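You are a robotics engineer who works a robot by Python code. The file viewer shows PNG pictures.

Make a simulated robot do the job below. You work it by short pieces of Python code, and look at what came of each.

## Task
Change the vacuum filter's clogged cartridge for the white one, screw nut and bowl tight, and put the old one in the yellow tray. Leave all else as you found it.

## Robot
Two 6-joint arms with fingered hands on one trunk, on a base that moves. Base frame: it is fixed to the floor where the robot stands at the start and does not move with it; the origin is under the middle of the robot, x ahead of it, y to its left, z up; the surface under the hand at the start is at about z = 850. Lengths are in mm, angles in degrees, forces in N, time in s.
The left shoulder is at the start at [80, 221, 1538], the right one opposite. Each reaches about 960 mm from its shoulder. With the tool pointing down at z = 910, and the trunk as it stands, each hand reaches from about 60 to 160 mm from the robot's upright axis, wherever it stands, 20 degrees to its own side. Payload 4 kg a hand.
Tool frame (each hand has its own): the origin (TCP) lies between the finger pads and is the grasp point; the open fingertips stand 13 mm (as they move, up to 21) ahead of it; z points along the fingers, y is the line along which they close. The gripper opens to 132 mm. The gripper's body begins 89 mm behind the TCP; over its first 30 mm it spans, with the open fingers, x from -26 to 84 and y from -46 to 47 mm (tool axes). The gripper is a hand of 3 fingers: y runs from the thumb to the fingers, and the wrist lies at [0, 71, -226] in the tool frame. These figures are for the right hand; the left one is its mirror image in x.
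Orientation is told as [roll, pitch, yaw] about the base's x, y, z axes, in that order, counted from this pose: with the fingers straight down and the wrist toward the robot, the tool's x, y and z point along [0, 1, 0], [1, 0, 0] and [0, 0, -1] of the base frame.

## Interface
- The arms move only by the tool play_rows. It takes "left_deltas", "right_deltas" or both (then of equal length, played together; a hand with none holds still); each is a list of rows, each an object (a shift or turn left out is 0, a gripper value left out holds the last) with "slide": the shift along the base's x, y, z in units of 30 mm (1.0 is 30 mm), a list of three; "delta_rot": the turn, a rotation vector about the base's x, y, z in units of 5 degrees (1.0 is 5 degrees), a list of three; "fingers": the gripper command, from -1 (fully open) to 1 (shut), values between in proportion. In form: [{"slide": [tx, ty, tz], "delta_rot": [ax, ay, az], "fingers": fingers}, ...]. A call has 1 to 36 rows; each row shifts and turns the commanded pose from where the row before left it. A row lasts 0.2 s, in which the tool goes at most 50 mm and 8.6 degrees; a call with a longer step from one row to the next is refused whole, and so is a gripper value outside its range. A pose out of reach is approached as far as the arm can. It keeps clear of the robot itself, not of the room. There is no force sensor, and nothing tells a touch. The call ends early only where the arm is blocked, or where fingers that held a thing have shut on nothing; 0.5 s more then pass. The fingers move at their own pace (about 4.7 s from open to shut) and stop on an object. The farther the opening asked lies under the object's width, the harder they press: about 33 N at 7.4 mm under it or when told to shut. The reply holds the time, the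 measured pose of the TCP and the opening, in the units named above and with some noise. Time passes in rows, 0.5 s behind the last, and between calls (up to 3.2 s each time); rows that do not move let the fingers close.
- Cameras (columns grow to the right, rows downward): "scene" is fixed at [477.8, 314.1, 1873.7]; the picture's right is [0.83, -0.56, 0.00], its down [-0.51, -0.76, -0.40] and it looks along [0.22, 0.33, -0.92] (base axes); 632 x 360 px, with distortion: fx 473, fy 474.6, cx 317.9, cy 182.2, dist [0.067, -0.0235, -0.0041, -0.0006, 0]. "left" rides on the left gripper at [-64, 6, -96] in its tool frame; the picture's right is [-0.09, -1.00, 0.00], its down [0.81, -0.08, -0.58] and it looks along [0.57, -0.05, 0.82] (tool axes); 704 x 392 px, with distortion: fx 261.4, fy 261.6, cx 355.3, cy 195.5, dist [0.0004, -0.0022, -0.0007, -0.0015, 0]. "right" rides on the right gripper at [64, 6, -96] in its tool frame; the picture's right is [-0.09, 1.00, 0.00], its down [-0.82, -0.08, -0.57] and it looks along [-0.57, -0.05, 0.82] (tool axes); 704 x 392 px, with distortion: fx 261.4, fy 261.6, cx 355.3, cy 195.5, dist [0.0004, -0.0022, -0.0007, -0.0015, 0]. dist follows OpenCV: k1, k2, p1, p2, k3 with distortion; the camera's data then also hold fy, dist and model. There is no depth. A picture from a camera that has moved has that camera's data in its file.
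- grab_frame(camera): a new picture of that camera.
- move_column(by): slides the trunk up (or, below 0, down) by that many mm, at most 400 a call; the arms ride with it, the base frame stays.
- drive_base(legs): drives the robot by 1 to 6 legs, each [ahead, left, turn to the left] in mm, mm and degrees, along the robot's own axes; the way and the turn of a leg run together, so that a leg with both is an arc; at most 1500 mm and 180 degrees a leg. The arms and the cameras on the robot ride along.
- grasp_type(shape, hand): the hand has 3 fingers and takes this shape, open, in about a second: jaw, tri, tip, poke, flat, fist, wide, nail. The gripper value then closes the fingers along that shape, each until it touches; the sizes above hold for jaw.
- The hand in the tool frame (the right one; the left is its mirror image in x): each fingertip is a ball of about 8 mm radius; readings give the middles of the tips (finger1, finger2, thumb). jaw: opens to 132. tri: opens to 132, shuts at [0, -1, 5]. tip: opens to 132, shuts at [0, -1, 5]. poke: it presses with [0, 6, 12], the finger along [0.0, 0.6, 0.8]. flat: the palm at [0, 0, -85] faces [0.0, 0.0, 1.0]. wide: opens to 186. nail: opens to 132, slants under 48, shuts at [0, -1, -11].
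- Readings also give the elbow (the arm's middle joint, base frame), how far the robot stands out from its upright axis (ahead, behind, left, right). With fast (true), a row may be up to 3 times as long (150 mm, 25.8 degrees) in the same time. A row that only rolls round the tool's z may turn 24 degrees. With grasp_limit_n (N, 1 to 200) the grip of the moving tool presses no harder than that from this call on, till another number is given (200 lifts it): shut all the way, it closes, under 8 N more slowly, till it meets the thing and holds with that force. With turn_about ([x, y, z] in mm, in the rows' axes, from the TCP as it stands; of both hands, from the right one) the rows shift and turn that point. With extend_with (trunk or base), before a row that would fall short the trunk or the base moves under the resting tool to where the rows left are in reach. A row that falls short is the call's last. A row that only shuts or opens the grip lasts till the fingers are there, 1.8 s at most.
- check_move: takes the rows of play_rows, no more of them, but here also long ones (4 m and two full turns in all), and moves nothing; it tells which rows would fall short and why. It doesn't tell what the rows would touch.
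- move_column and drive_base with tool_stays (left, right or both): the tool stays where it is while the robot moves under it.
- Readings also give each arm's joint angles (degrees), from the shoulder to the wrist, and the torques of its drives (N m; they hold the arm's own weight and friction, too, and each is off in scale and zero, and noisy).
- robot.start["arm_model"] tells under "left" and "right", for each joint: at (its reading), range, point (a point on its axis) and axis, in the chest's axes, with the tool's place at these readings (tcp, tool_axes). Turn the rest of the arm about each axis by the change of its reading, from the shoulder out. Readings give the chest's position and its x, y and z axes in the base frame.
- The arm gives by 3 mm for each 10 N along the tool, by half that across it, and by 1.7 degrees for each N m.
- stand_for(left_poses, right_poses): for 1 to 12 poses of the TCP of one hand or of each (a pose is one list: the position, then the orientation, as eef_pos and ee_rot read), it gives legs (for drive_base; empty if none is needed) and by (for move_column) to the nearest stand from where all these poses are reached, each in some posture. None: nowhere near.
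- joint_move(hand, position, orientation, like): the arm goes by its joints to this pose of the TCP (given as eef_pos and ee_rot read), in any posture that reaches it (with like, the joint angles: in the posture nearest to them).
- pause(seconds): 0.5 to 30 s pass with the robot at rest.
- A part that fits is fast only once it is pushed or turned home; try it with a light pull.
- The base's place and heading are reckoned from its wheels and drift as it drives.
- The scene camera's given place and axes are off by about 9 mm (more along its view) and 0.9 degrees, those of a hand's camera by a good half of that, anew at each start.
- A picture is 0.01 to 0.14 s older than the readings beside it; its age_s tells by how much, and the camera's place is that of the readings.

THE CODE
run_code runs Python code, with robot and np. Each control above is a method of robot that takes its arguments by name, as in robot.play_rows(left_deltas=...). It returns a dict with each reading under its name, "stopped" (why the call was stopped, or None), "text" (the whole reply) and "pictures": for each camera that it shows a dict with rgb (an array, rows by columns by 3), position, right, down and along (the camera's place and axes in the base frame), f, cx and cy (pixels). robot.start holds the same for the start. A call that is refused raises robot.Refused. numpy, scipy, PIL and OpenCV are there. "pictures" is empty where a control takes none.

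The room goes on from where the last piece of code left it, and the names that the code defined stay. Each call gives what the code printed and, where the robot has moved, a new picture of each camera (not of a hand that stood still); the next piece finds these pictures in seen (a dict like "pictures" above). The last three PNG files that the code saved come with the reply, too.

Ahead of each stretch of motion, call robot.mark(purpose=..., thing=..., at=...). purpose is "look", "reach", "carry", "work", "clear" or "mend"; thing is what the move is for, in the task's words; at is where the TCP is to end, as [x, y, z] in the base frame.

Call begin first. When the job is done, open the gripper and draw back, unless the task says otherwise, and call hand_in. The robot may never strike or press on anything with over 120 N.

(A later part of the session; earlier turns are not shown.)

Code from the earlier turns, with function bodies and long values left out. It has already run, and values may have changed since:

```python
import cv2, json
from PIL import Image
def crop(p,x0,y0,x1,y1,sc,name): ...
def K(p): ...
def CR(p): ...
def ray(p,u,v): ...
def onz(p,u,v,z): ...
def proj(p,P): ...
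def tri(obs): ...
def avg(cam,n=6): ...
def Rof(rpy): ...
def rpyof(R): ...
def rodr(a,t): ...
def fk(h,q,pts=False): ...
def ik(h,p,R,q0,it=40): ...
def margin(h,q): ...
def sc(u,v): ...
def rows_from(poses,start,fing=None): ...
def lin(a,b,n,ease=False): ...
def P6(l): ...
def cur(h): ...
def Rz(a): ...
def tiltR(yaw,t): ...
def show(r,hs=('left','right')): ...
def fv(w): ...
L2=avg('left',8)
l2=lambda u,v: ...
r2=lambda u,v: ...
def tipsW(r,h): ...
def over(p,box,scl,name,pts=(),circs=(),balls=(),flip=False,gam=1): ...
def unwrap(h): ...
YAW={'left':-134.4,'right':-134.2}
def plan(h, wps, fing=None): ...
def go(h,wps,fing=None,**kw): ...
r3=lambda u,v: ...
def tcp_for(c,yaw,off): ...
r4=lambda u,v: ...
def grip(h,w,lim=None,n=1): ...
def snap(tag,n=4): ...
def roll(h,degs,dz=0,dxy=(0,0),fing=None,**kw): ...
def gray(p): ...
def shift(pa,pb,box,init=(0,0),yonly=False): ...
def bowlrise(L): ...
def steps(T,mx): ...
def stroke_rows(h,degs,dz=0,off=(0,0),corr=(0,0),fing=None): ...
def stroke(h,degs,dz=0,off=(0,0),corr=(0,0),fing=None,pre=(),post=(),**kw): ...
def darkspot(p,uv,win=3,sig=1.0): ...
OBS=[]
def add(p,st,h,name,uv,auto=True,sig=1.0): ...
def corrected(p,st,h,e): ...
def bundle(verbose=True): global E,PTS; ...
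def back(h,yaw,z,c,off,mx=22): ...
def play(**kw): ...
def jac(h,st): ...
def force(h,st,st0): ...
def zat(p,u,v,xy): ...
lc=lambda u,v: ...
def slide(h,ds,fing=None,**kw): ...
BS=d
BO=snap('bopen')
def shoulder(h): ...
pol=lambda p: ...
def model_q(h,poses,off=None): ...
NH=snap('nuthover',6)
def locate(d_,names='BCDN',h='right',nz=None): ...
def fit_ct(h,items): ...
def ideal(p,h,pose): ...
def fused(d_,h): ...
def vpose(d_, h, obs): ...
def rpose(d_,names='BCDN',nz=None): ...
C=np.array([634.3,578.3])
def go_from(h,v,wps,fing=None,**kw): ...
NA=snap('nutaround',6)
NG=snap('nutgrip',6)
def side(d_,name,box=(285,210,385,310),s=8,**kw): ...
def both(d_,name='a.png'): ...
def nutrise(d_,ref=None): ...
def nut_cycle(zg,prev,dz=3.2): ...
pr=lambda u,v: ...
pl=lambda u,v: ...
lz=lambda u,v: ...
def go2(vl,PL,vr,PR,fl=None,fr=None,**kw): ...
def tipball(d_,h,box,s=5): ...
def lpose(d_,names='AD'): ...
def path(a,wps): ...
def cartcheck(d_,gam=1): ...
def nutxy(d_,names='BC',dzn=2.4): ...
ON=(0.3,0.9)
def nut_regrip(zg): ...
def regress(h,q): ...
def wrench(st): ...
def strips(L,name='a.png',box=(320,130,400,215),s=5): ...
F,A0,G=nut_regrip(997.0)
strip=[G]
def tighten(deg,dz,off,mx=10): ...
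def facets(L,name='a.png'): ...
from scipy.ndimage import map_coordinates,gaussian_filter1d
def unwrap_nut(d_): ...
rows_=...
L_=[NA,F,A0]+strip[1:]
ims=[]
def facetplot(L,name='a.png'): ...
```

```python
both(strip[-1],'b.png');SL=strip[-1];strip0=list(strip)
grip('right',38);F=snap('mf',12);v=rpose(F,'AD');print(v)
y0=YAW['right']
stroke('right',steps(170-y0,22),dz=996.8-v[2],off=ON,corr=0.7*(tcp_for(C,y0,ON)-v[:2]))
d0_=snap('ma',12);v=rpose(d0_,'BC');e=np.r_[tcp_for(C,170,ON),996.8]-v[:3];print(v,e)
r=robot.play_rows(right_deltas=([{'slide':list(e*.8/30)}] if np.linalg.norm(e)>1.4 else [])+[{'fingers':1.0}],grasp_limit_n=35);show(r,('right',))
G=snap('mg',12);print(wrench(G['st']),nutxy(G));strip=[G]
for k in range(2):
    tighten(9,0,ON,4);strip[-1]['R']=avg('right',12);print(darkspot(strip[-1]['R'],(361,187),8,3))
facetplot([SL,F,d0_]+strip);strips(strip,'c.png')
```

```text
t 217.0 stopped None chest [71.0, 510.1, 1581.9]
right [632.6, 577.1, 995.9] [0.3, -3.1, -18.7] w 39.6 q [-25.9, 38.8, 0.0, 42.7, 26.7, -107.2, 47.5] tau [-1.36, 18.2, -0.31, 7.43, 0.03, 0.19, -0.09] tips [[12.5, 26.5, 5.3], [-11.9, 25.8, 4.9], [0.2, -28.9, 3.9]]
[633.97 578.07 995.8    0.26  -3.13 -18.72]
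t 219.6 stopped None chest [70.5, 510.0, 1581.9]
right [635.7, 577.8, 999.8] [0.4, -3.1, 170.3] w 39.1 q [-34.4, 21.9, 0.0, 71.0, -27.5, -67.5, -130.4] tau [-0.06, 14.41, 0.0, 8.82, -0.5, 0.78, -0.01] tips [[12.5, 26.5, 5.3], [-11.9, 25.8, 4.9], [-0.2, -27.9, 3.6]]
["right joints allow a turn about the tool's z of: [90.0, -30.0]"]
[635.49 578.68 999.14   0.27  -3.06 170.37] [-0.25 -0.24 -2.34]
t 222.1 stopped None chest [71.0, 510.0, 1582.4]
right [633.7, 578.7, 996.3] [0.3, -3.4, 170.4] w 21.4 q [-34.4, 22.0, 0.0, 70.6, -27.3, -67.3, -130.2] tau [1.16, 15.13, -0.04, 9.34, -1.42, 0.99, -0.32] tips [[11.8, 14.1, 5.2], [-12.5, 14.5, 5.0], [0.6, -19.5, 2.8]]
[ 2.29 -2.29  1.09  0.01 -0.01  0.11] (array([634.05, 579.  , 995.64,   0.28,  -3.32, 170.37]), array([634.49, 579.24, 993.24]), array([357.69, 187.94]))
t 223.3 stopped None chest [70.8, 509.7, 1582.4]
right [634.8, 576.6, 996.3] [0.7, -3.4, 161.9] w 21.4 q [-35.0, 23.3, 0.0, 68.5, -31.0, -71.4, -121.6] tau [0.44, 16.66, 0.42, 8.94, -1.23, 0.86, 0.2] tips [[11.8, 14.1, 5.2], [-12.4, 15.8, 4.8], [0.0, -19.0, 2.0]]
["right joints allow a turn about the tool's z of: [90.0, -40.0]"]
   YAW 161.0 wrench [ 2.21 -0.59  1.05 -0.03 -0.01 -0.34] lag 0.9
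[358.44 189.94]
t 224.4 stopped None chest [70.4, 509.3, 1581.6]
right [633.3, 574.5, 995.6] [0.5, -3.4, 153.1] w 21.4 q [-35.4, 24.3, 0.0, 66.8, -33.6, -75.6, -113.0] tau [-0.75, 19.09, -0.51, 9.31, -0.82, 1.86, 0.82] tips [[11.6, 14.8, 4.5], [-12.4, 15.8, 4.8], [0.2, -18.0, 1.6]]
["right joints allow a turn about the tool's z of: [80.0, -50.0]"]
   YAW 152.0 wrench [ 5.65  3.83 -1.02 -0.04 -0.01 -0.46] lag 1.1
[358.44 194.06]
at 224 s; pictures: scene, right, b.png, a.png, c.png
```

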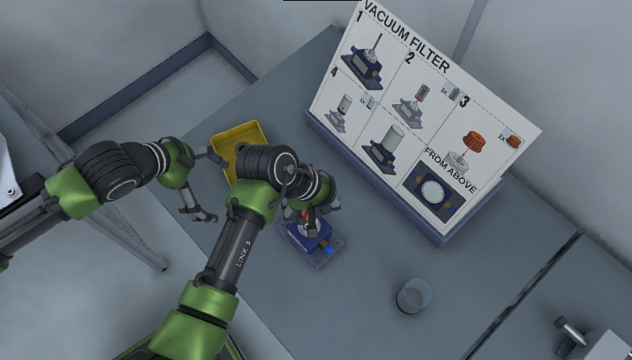

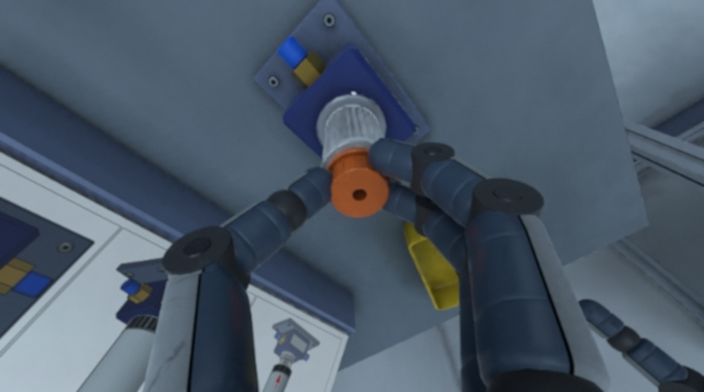

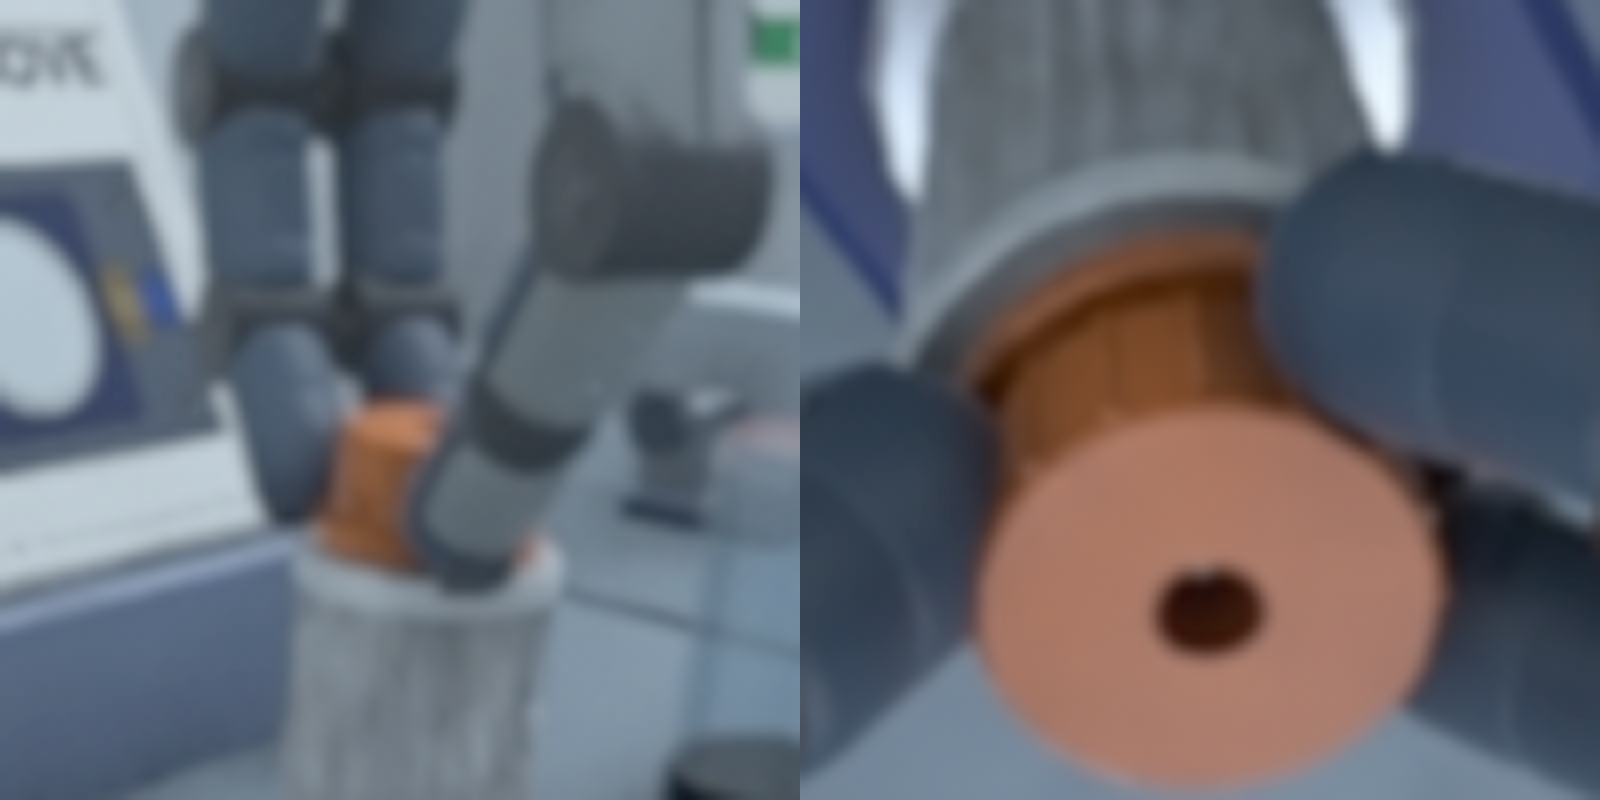

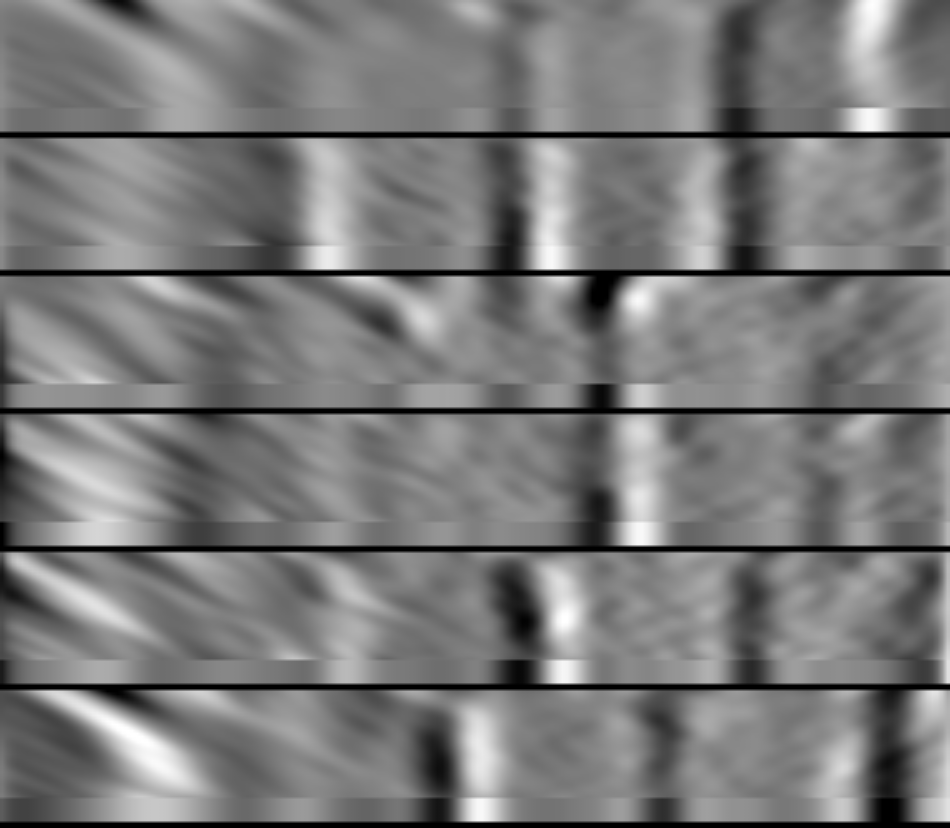

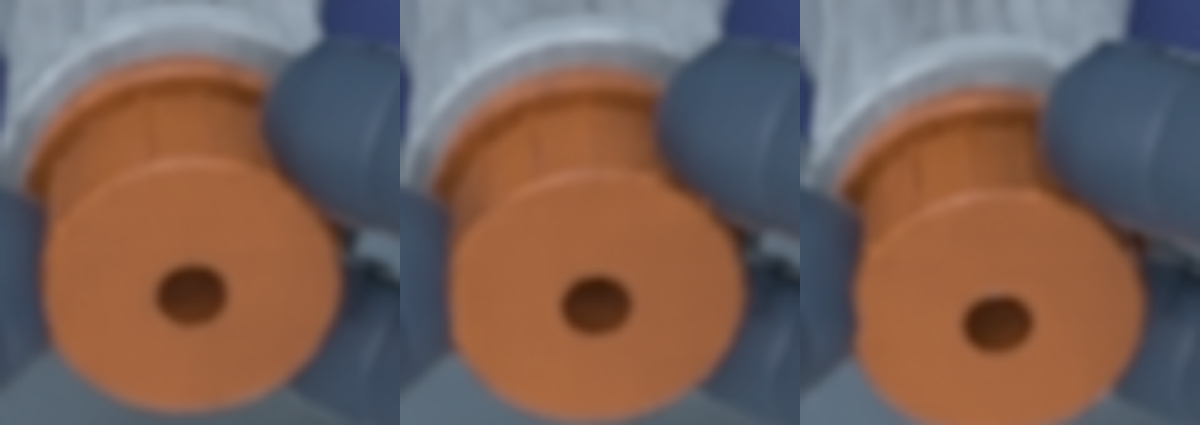

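```python
robot.mark(purpose='clear',thing='nut',at=[634,578,1025])
grip('right',40);NT=snap('nuttight',10);v=rpose(NT,'BC');print(v,nutrise(NT));both(NT,'b.png')
robot.mark(purpose='reach',thing='bowl',at=[730,340,928])
x,y=v[:2]
go_from('right',v,[([x,y,1008,0.2,-3.1,152],1),([x+3,y-8,1028,0.2,-3.1,152],1),([680,465,1025,0.2,-3.1,156],3),([722,358,1000,0.2,-3.1,160],3),([730,340,980,0.2,-3.1,160],2)],fing=fv(78))
K1=snap('bowlhover',8);v=fused(K1,'right');print(v)
vb=fused(BO,'right');print(vb)
def bowlover(d_,v,c,z0,box=(270,40,450,300),s=3):
    return over(ideal(d_['R'],'right',v),box,s,None,circs=[([*c,z0],28.7),([*c,z0+99],27)],gam=.8)
cb=np.array([730.1,339.0])
Image.fromarray(np.hstack([bowlover(K1,v,cb,848.5),bowlover(BO,vb,cb,848.5)])).save('a.png')
Image.fromarray(bowlover(K1,v,cb,848.5,(290,40,430,220),6)).save('c.png')
```

```text
t 226.0 stopped None chest [71.5, 509.3, 1581.3]
right [634.9, 576.4, 996.3] [0.5, -3.3, 152.5] w 38.9 q [-35.4, 24.8, 0.0, 66.4, -33.8, -75.9, -112.4] tau [-0.87, 15.27, 0.12, 8.38, -0.63, 0.58, -0.13] tips [[11.9, 28.2, 5.4], [-12.1, 28.0, 5.9], [-0.5, -30.0, 4.8]]
[635.47 577.92 996.71   0.46  -3.34 152.49] (array([-0.68, -0.08]), np.float64(6.570097590539832))
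t 229.0 stopped None chest [72.9, 507.9, 1581.5]
right [728.1, 338.8, 980.1] [0.2, -3.2, 159.6] w 78.8 q [-6.9, 23.4, 0.0, 65.9, -19.9, -57.4, -145.9] tau [-1.01, 15.58, -0.18, 8.65, -0.65, 0.84, -0.04] tips [[11.3, 47.0, 6.0], [-12.6, 46.8, 5.9], [0.0, -48.1, 4.1]]
["right joints allow a turn about the tool's z of: [80.0, -20.0]"]
[728.62 339.04 980.38   0.18  -3.15 159.61]
[730.63 339.84 911.71   0.23   0.31 160.27]
at 229 s; pictures: scene, right, b.png, a.png, c.png
```

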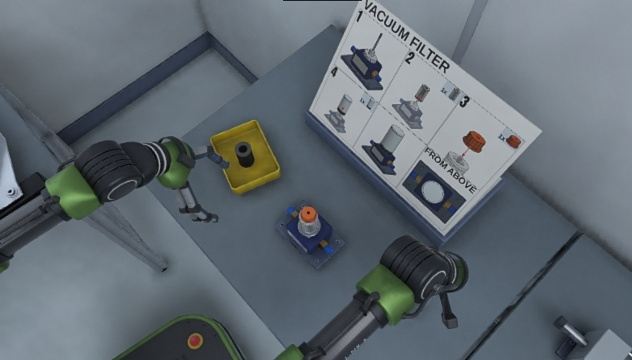

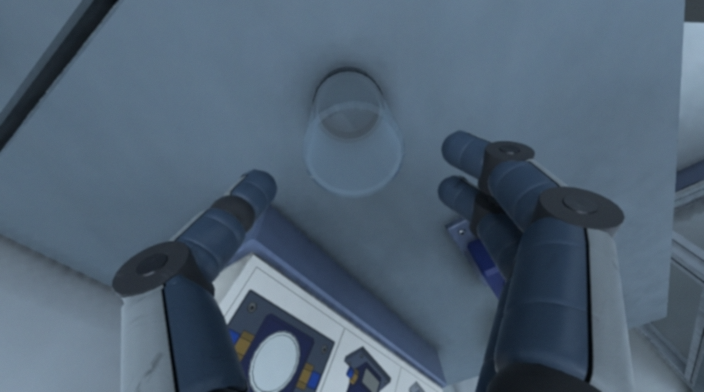

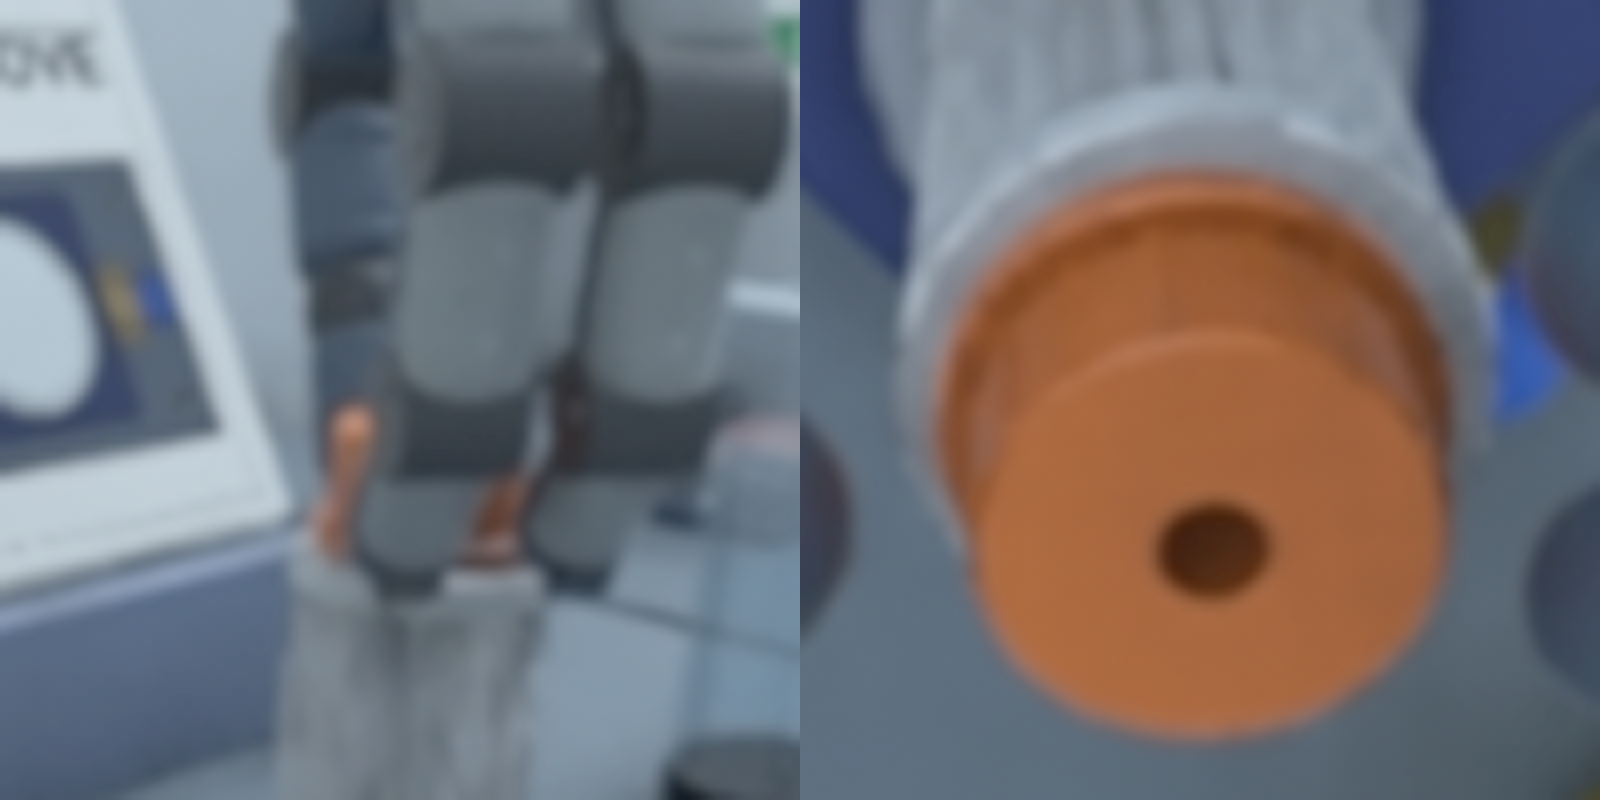

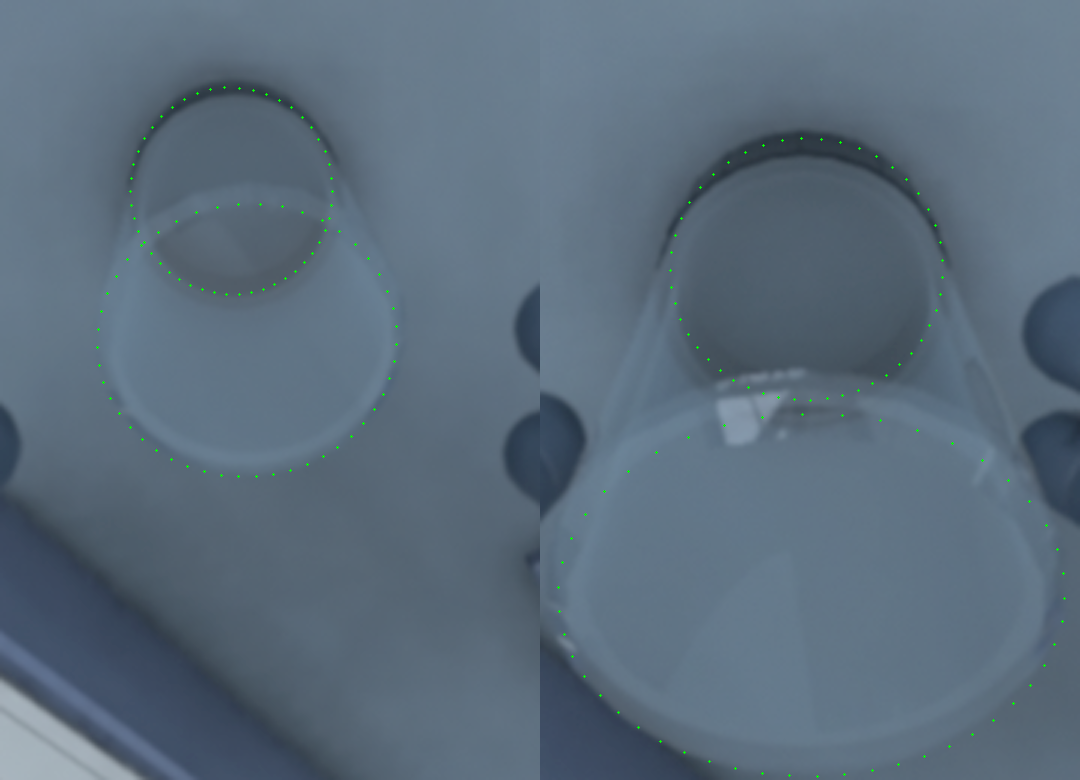

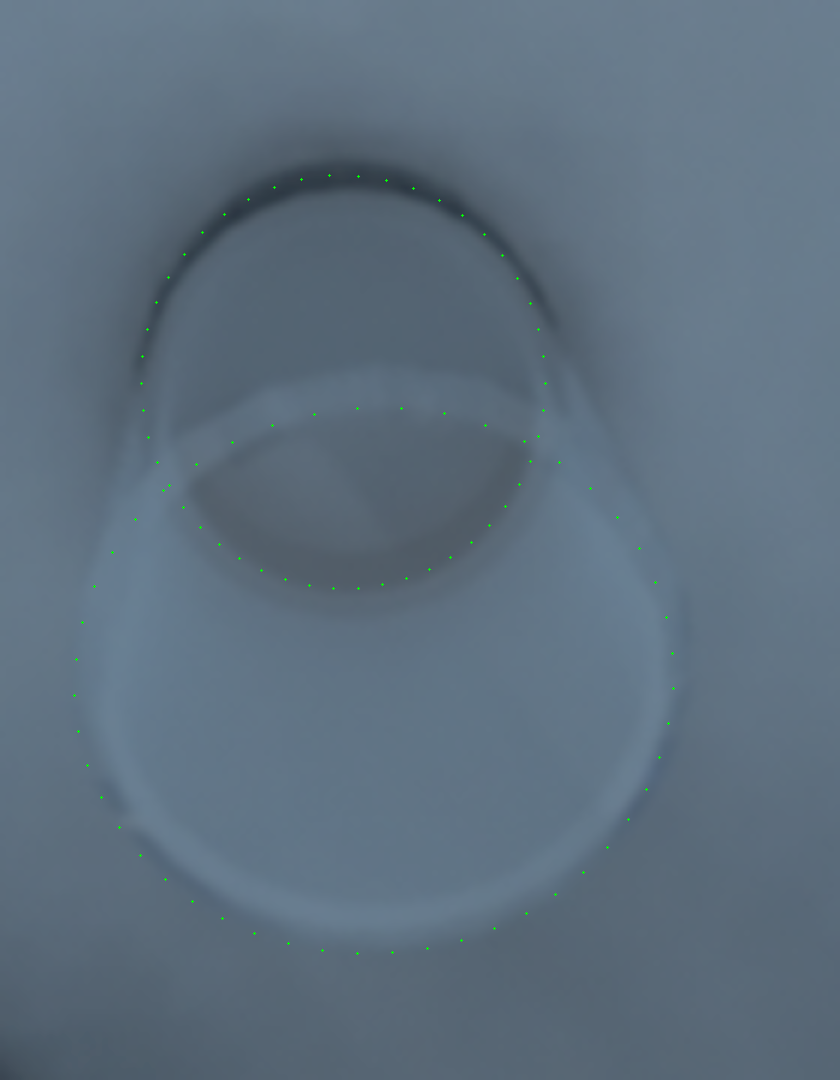

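```python
cb=np.array([729.0,338.0]);OB=(0.7,0.4)
go_from('right',v,[([*tcp_for(cb,160,OB),928,0.2,-3.1,160],5,True)],fing=fv(68))
K2=snap('bowlaround',6);v=fused(K2,'right');e=np.r_[tcp_for(cb,160,OB),928]-v[:3];print(v,e);e[2]=0
r=robot.play_rows(right_deltas=([{'slide':list(e*.8/30)}] if np.linalg.norm(e)>1.8 else [])+[{'fingers':1.0}],grasp_limit_n=30);show(r,('right',))
K3=snap('bowlgrip',6);v3=fused(K3,'right');print(v3,wrench(K3['st']))
Image.fromarray(np.hstack([bowlover(K2,v,cb,848.5,(280,60,440,270),4),bowlover(K3,v3,cb,848.5,(280,60,440,270),4)])).save('a.png')
side(K3,'b.png',(240,160,380,290),7);
```

```text
t 230.4 stopped None chest [73.0, 507.9, 1581.5]
right [731.0, 337.5, 926.2] [-0.2, -2.8, 160.2] w 67.2 q [-6.8, 26.0, 0.0, 52.4, -22.6, -46.6, -141.5] tau [-0.65, 15.89, 0.64, 7.94, -0.6, 0.92, -0.06] tips [[12.6, 42.0, 4.8], [-12.7, 42.4, 5.2], [0.0, -43.0, 3.8]]
["right joints allow a turn about the tool's z of: [50.0, -20.0]"]
[731.46 338.54 925.65  -0.13  -2.79 160.18] [-1.85 -0.02  2.35]
t 232.1 stopped None chest [73.1, 507.8, 1581.5]
right [730.0, 338.5, 926.7] [-0.2, -2.7, 160.2] w 49.7 q [-6.9, 25.4, 0.0, 53.4, -22.5, -46.9, -141.6] tau [-0.65, 15.39, 0.51, 8.94, -0.56, 0.84, -0.13] tips [[11.7, 33.0, 5.5], [-11.2, 32.9, 4.8], [0.3, -32.8, 2.9]]
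[730.25 338.5  926.85  -0.12  -2.67 160.2 ] [-0.6  -0.03  1.59 -0.   -0.02  0.05]
at 232 s; pictures: scene, right, a.png, b.png
```

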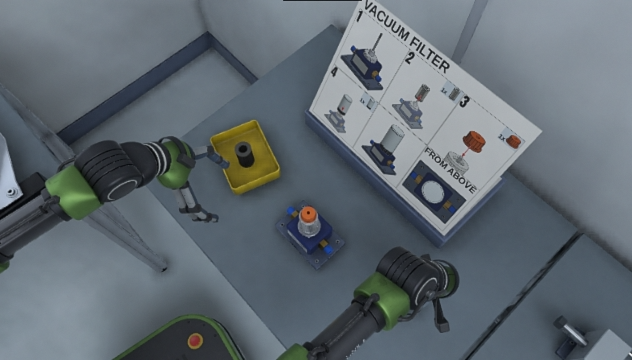

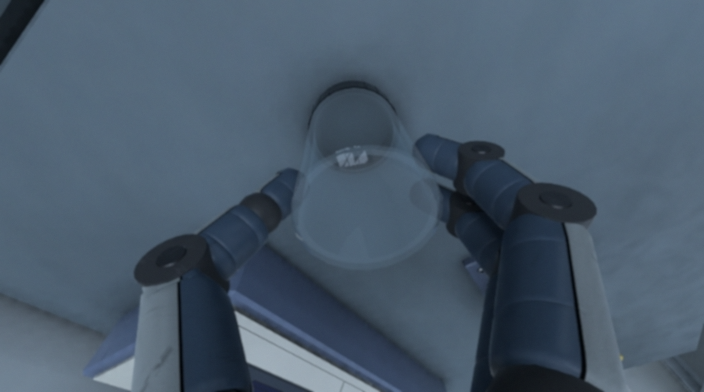

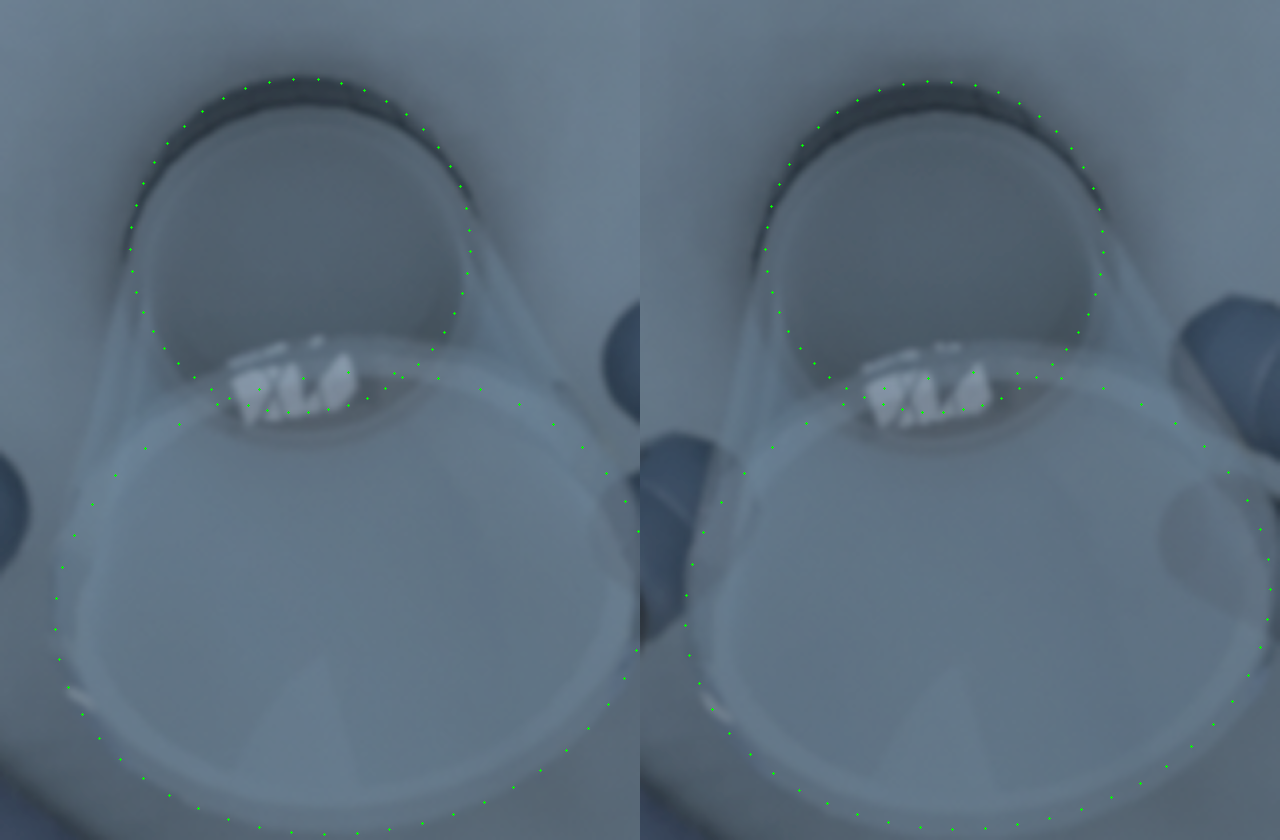

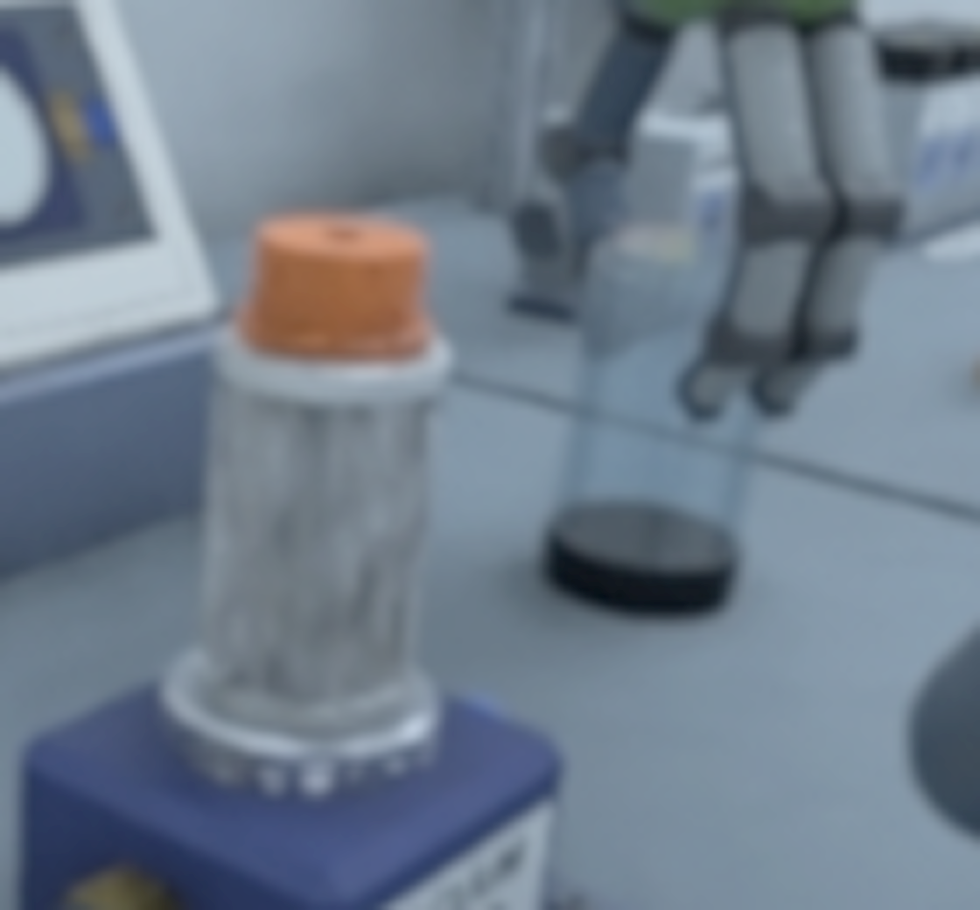

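```python
print('nut vs original',nutrise(K3,NH),nutrise(K3,BS))
robot.mark(purpose='carry',thing='bowl onto the filter',at=[635,579,991])
OB=(0.8,0.8);x,y=v3[:2];tg=tcp_for(C,195,OB);rp=[-0.1,-2.7]
go_from('right',v3,[([x,y,937,*rp,160],1),([x,y+3,975,*rp,160],2),([706,405,1060,*rp,168],4),([668,500,1090,*rp,182],3),([641,566,1090,*rp,193],3),([*tg,1081,*rp,195],2)])
K4=snap('bowlover',8);v=rpose(K4,'BC');print(v)
def lside(d_):
    vl=fused(d_,'left');p=ideal(d_['L'],'left',vl)
    s_=shift(L2,d_['L'],(290,100,405,168))
    obs=[(PTS[o[3]],o[4]+s_) for o in OBS if o[2]=='left' and o[3]!='N']
    return ideal(d_['L'],'left',vpose(d_,'left',obs))
def bowlcheck(d_,v,name='a.png'):
    zr=v[2]-78;pl_=lside(d_);vv=int(proj(pl_,[*C,zr])[0,1])
    a=bowlover(d_,v,C,zr,(280,60,440,270),4);b=over(pl_,(290,vv-55,380,vv+50),8,None,circs=[([*C,zr],28.7),([*C,zr+16],28.7),([*C,979],19),([*C,919],23.5)],flip=True,gam=.7)
    Image.fromarray(np.hstack([a,b])).save(name)
bowlcheck(K4,v)
```

```text
nut vs original (array([-0.75, -0.23]), np.float64(-0.8576439169515412)) (array([-1.24, -0.09]), np.float64(-0.8542235995002981))
t 236.4 stopped None chest [70.1, 508.6, 1581.4]
right [633.7, 577.9, 1078.8] [-0.1, -2.8, -164.9] w 49.7 q [-32.1, 20.2, 0.0, 87.1, -11.2, -71.8, -162.1] tau [0.05, 14.22, 0.09, 9.17, -0.35, 0.98, -0.13] tips [[11.7, 33.0, 5.5], [-11.2, 32.9, 4.8], [0.3, -32.8, 2.9]]
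["right joints allow a turn about the tool's z of: [90.0, 0.0]"]
[ 633.55  578.68 1079.08   -0.03   -2.89 -164.91]
at 236 s; pictures: scene, right, a.png
```

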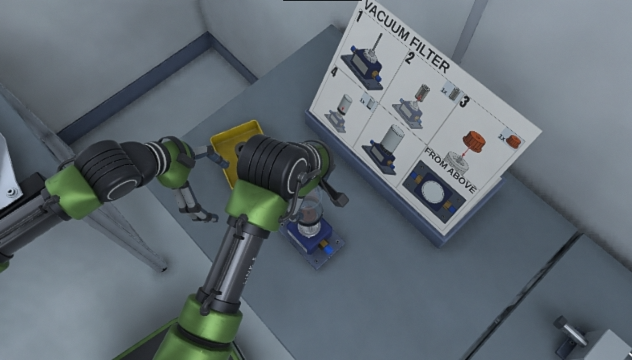

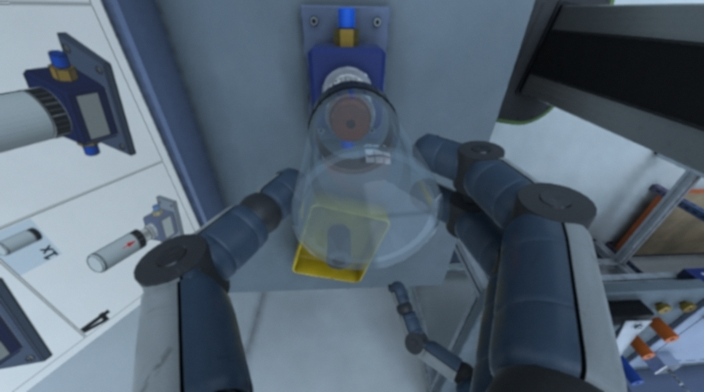

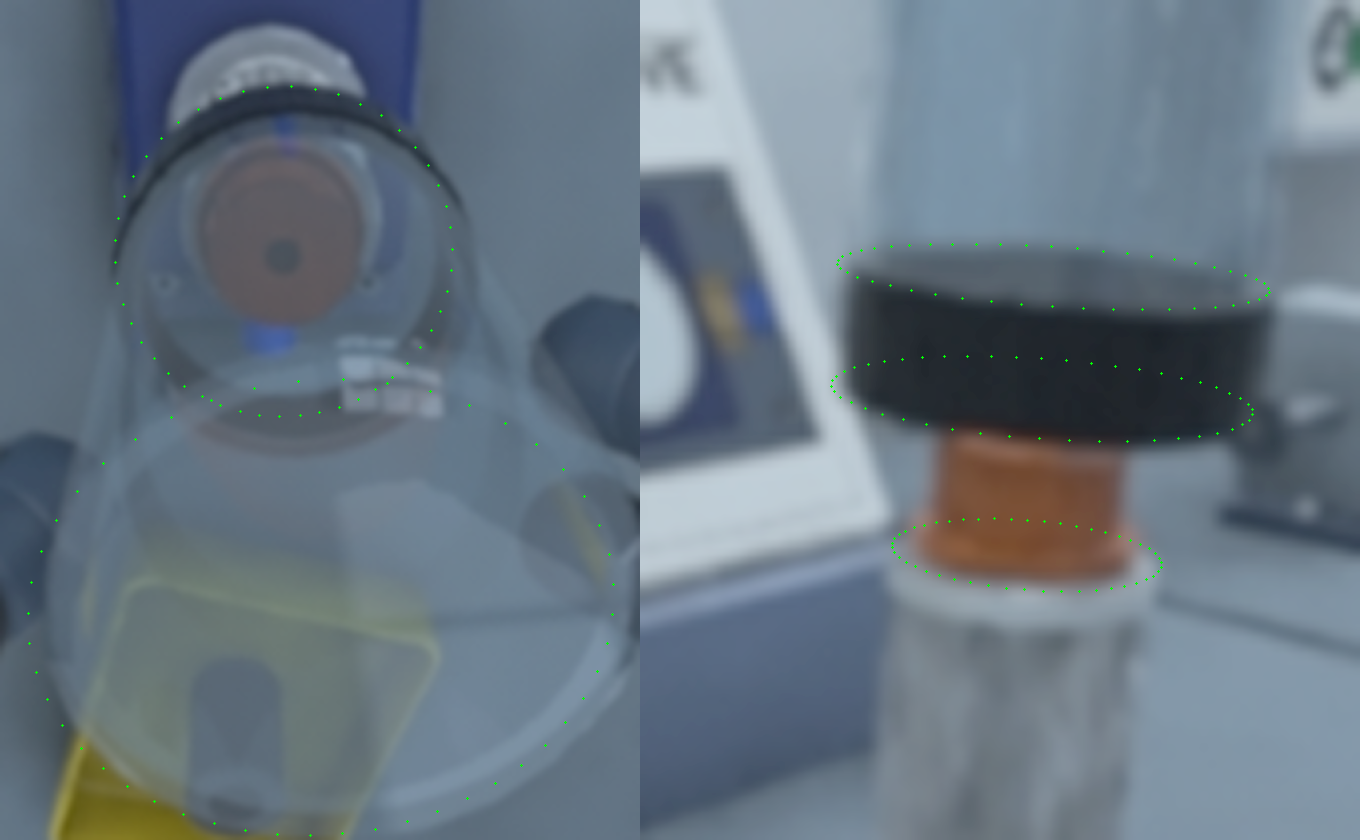

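```python
x,y=v[0]+1.7,v[1]+0.4
go_from('right',v,[([x,y,1071,*v[3:5],195],1),([x,y,1058,*v[3:5],195],1),([x,y,1009,*v[3:5],195],3),([x,y,1002,*v[3:5],195],1)])
K5=snap('bowlneck',8);v=rpose(K5,'BCN');print(v,wrench(K5['st']));bowlcheck(K5,v)
```

```text
t 238.0 stopped None chest [70.2, 508.6, 1581.4]
right [634.4, 578.3, 1003.6] [0.2, -3.0, -164.9] w 49.5 q [-32.2, 19.4, 0.0, 75.6, -12.5, -59.9, -159.2] tau [-0.36, 14.25, 0.16, 8.7, -0.41, 1.05, 0.0] tips [[11.7, 33.0, 5.5], [-11.2, 32.9, 4.8], [0.3, -32.8, 2.9]]
["right joints allow a turn about the tool's z of: [120.0, -10.0]"]
[ 634.03  579.74 1002.94    0.02   -3.05 -164.89] [ 0.5   0.44 -0.13  0.01  0.01 -0.05]
at 238 s; pictures: scene, right, a.png
```

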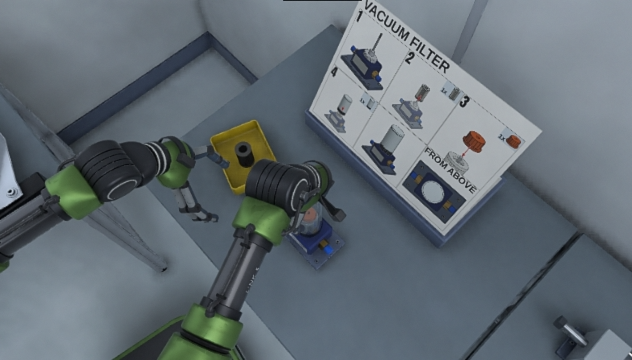

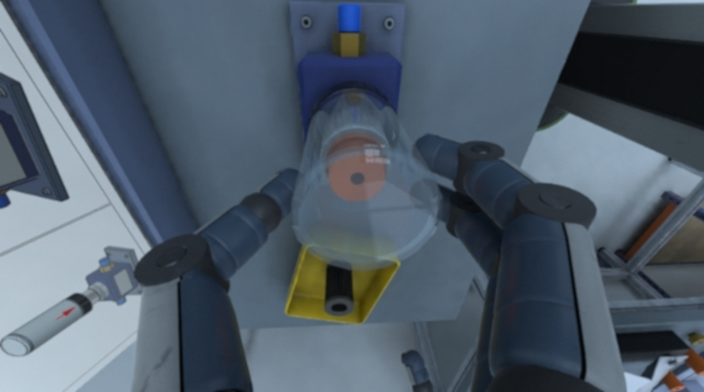

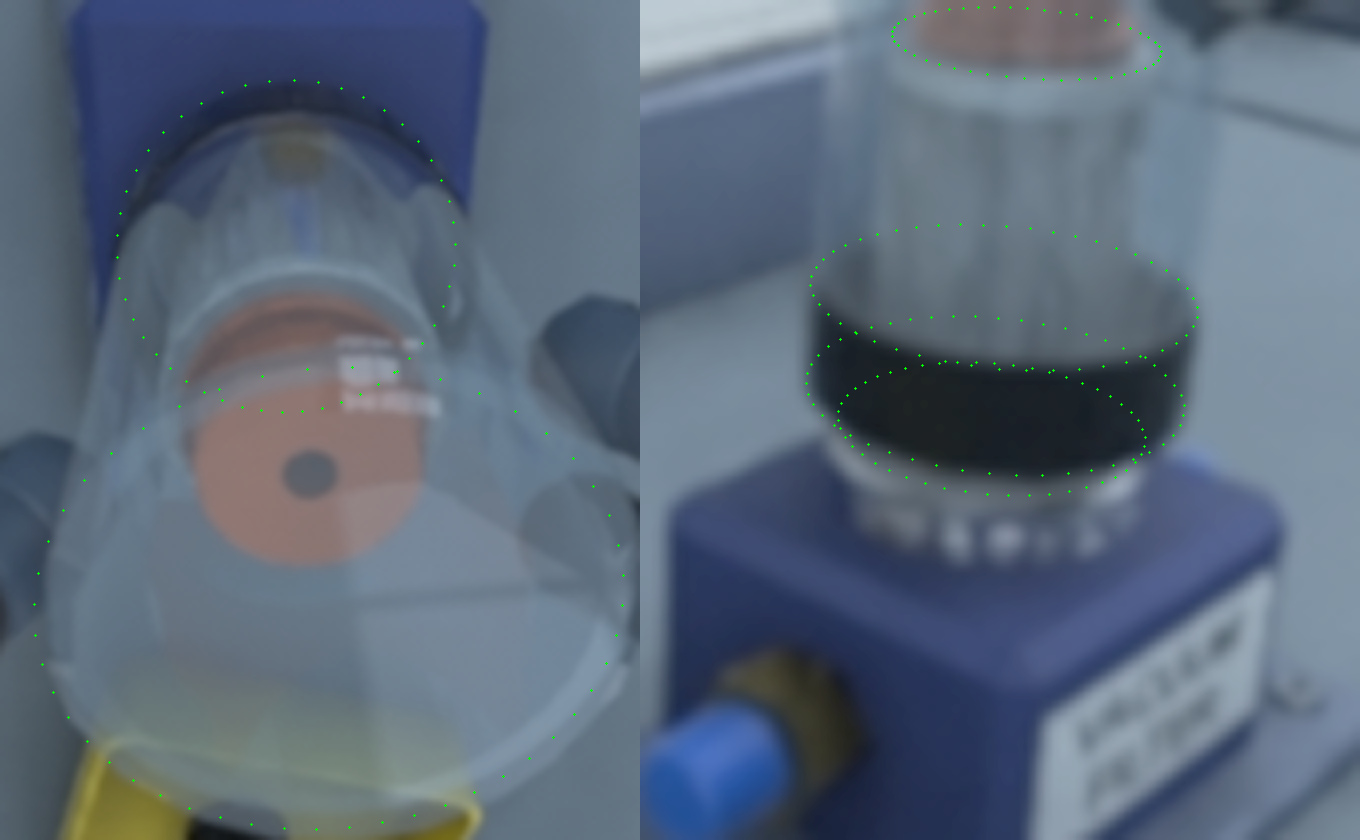

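```python
slide('right',[[1.2,-.7,-3.5],[0,0,-3],[0,0,-2.5],[0,0,-2],[0,0,-1.7]])
K6=snap('bowlon',8);v=rpose(K6,'BCN');print(v,wrench(K6['st']),bowlrise(K6['L']));bowlcheck(K6,v)
print(robot.check_move(right_deltas=stroke_rows('right',steps(-331,16),-2.5,OB))['text'])
print(model_q('right',lin([*v[:5],195],[*tcp_for(C,31,OB),v[2]-1.5,*v[3:5],31],6),off=np.array([-2.6,-.5,1.2]))[-1])
```

```text
t 239.5 stopped None chest [71.7, 509.1, 1581.6]
right [635.6, 579.7, 991.6] [0.0, -3.1, -164.9] w 49.5 q [-32.0, 19.6, 0.0, 73.2, -12.6, -57.8, -158.8] tau [0.69, 13.89, 0.17, 8.24, -0.85, 0.83, -0.21] tips [[11.7, 33.0, 5.5], [-12.2, 32.0, 5.0], [0.3, -32.8, 2.9]]
[ 635.58  579.79  991.05   -0.01   -3.14 -164.93] [ 0.89 -1.6  -0.47  0.    0.02 -0.03] (array([-1.46,  0.2 ]), np.float64(4.957019325823723), np.float64(5.048986826906436))
every row is in reach
right fingertips at the last pose, as now bent (base frame): [[620.0, 547.0, 985.0], [604.0, 565.0, 985.0], [658.0, 601.0, 983.0]]
(True, array([ -30.1,   48.9,    0. ,   22.6,    0. , -108.4,   -0. ]), 6.6)
at 240 s; pictures: scene, right, a.png
```

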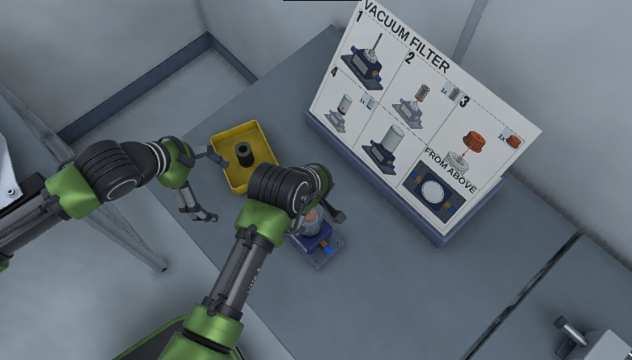

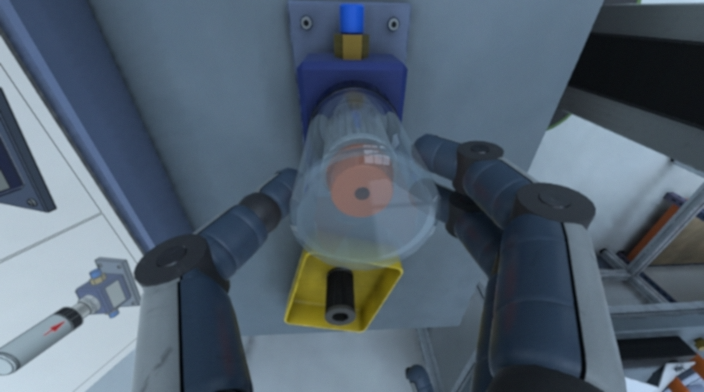

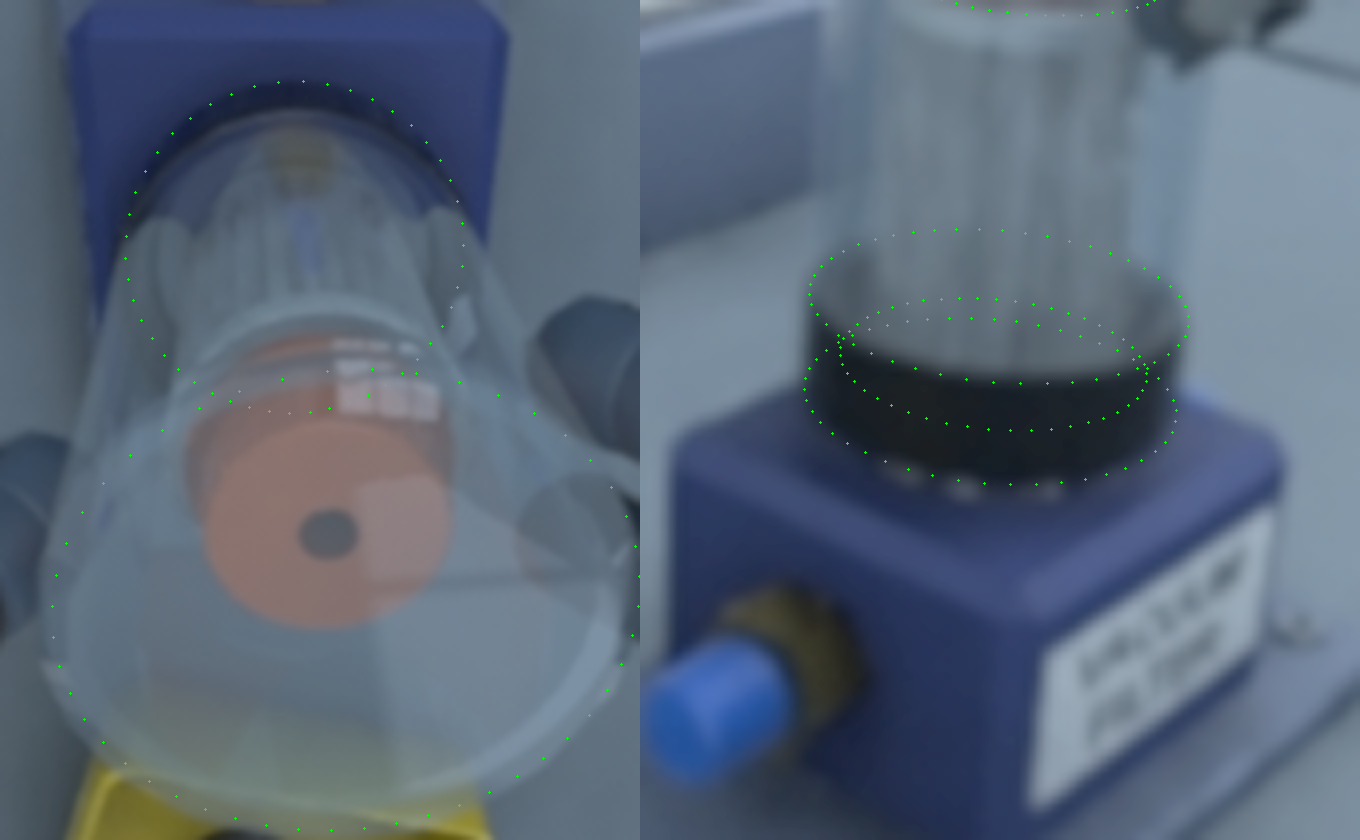

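```python
robot.mark(purpose='work',thing='bowl (screw tight)',at=[635,579,989])
OB=(0.8,0.9)
stroke('right',steps(-331,16),dz=-2.2,off=OB,pre=[{'slide':[-.4/30,.2/30,-1.2/30]}])
K7=snap('k7',8);v=rpose(K7,'BCN');print(v,wrench(K7['st']),bowlrise(K7['L']));bowlcheck(K7,v)
```

```text
t 244.7 stopped None chest [69.8, 509.8, 1581.9]
right [633.3, 579.5, 988.7] [0.0, -2.9, -136.0] w 49.6 q [-28.7, 19.4, 0.0, 73.1, 10.5, -56.6, 162.6] tau [1.56, 13.88, -0.07, 8.36, -0.97, 1.23, -0.37] tips [[11.7, 33.0, 5.5], [-12.2, 32.0, 5.0], [0.2, -33.4, 2.9]]
["right joints allow a turn about the tool's z of: [0.0, -110.0]"]
[ 634.28  579.79  988.87   -0.     -2.78 -135.99] [ 2.91 -2.21 -1.58  0.01  0.   -0.04] (array([-1.1 ,  0.11]), np.float64(2.7400106009387257), np.float64(2.1636989681734935))
at 245 s; pictures: scene, right, a.png
```

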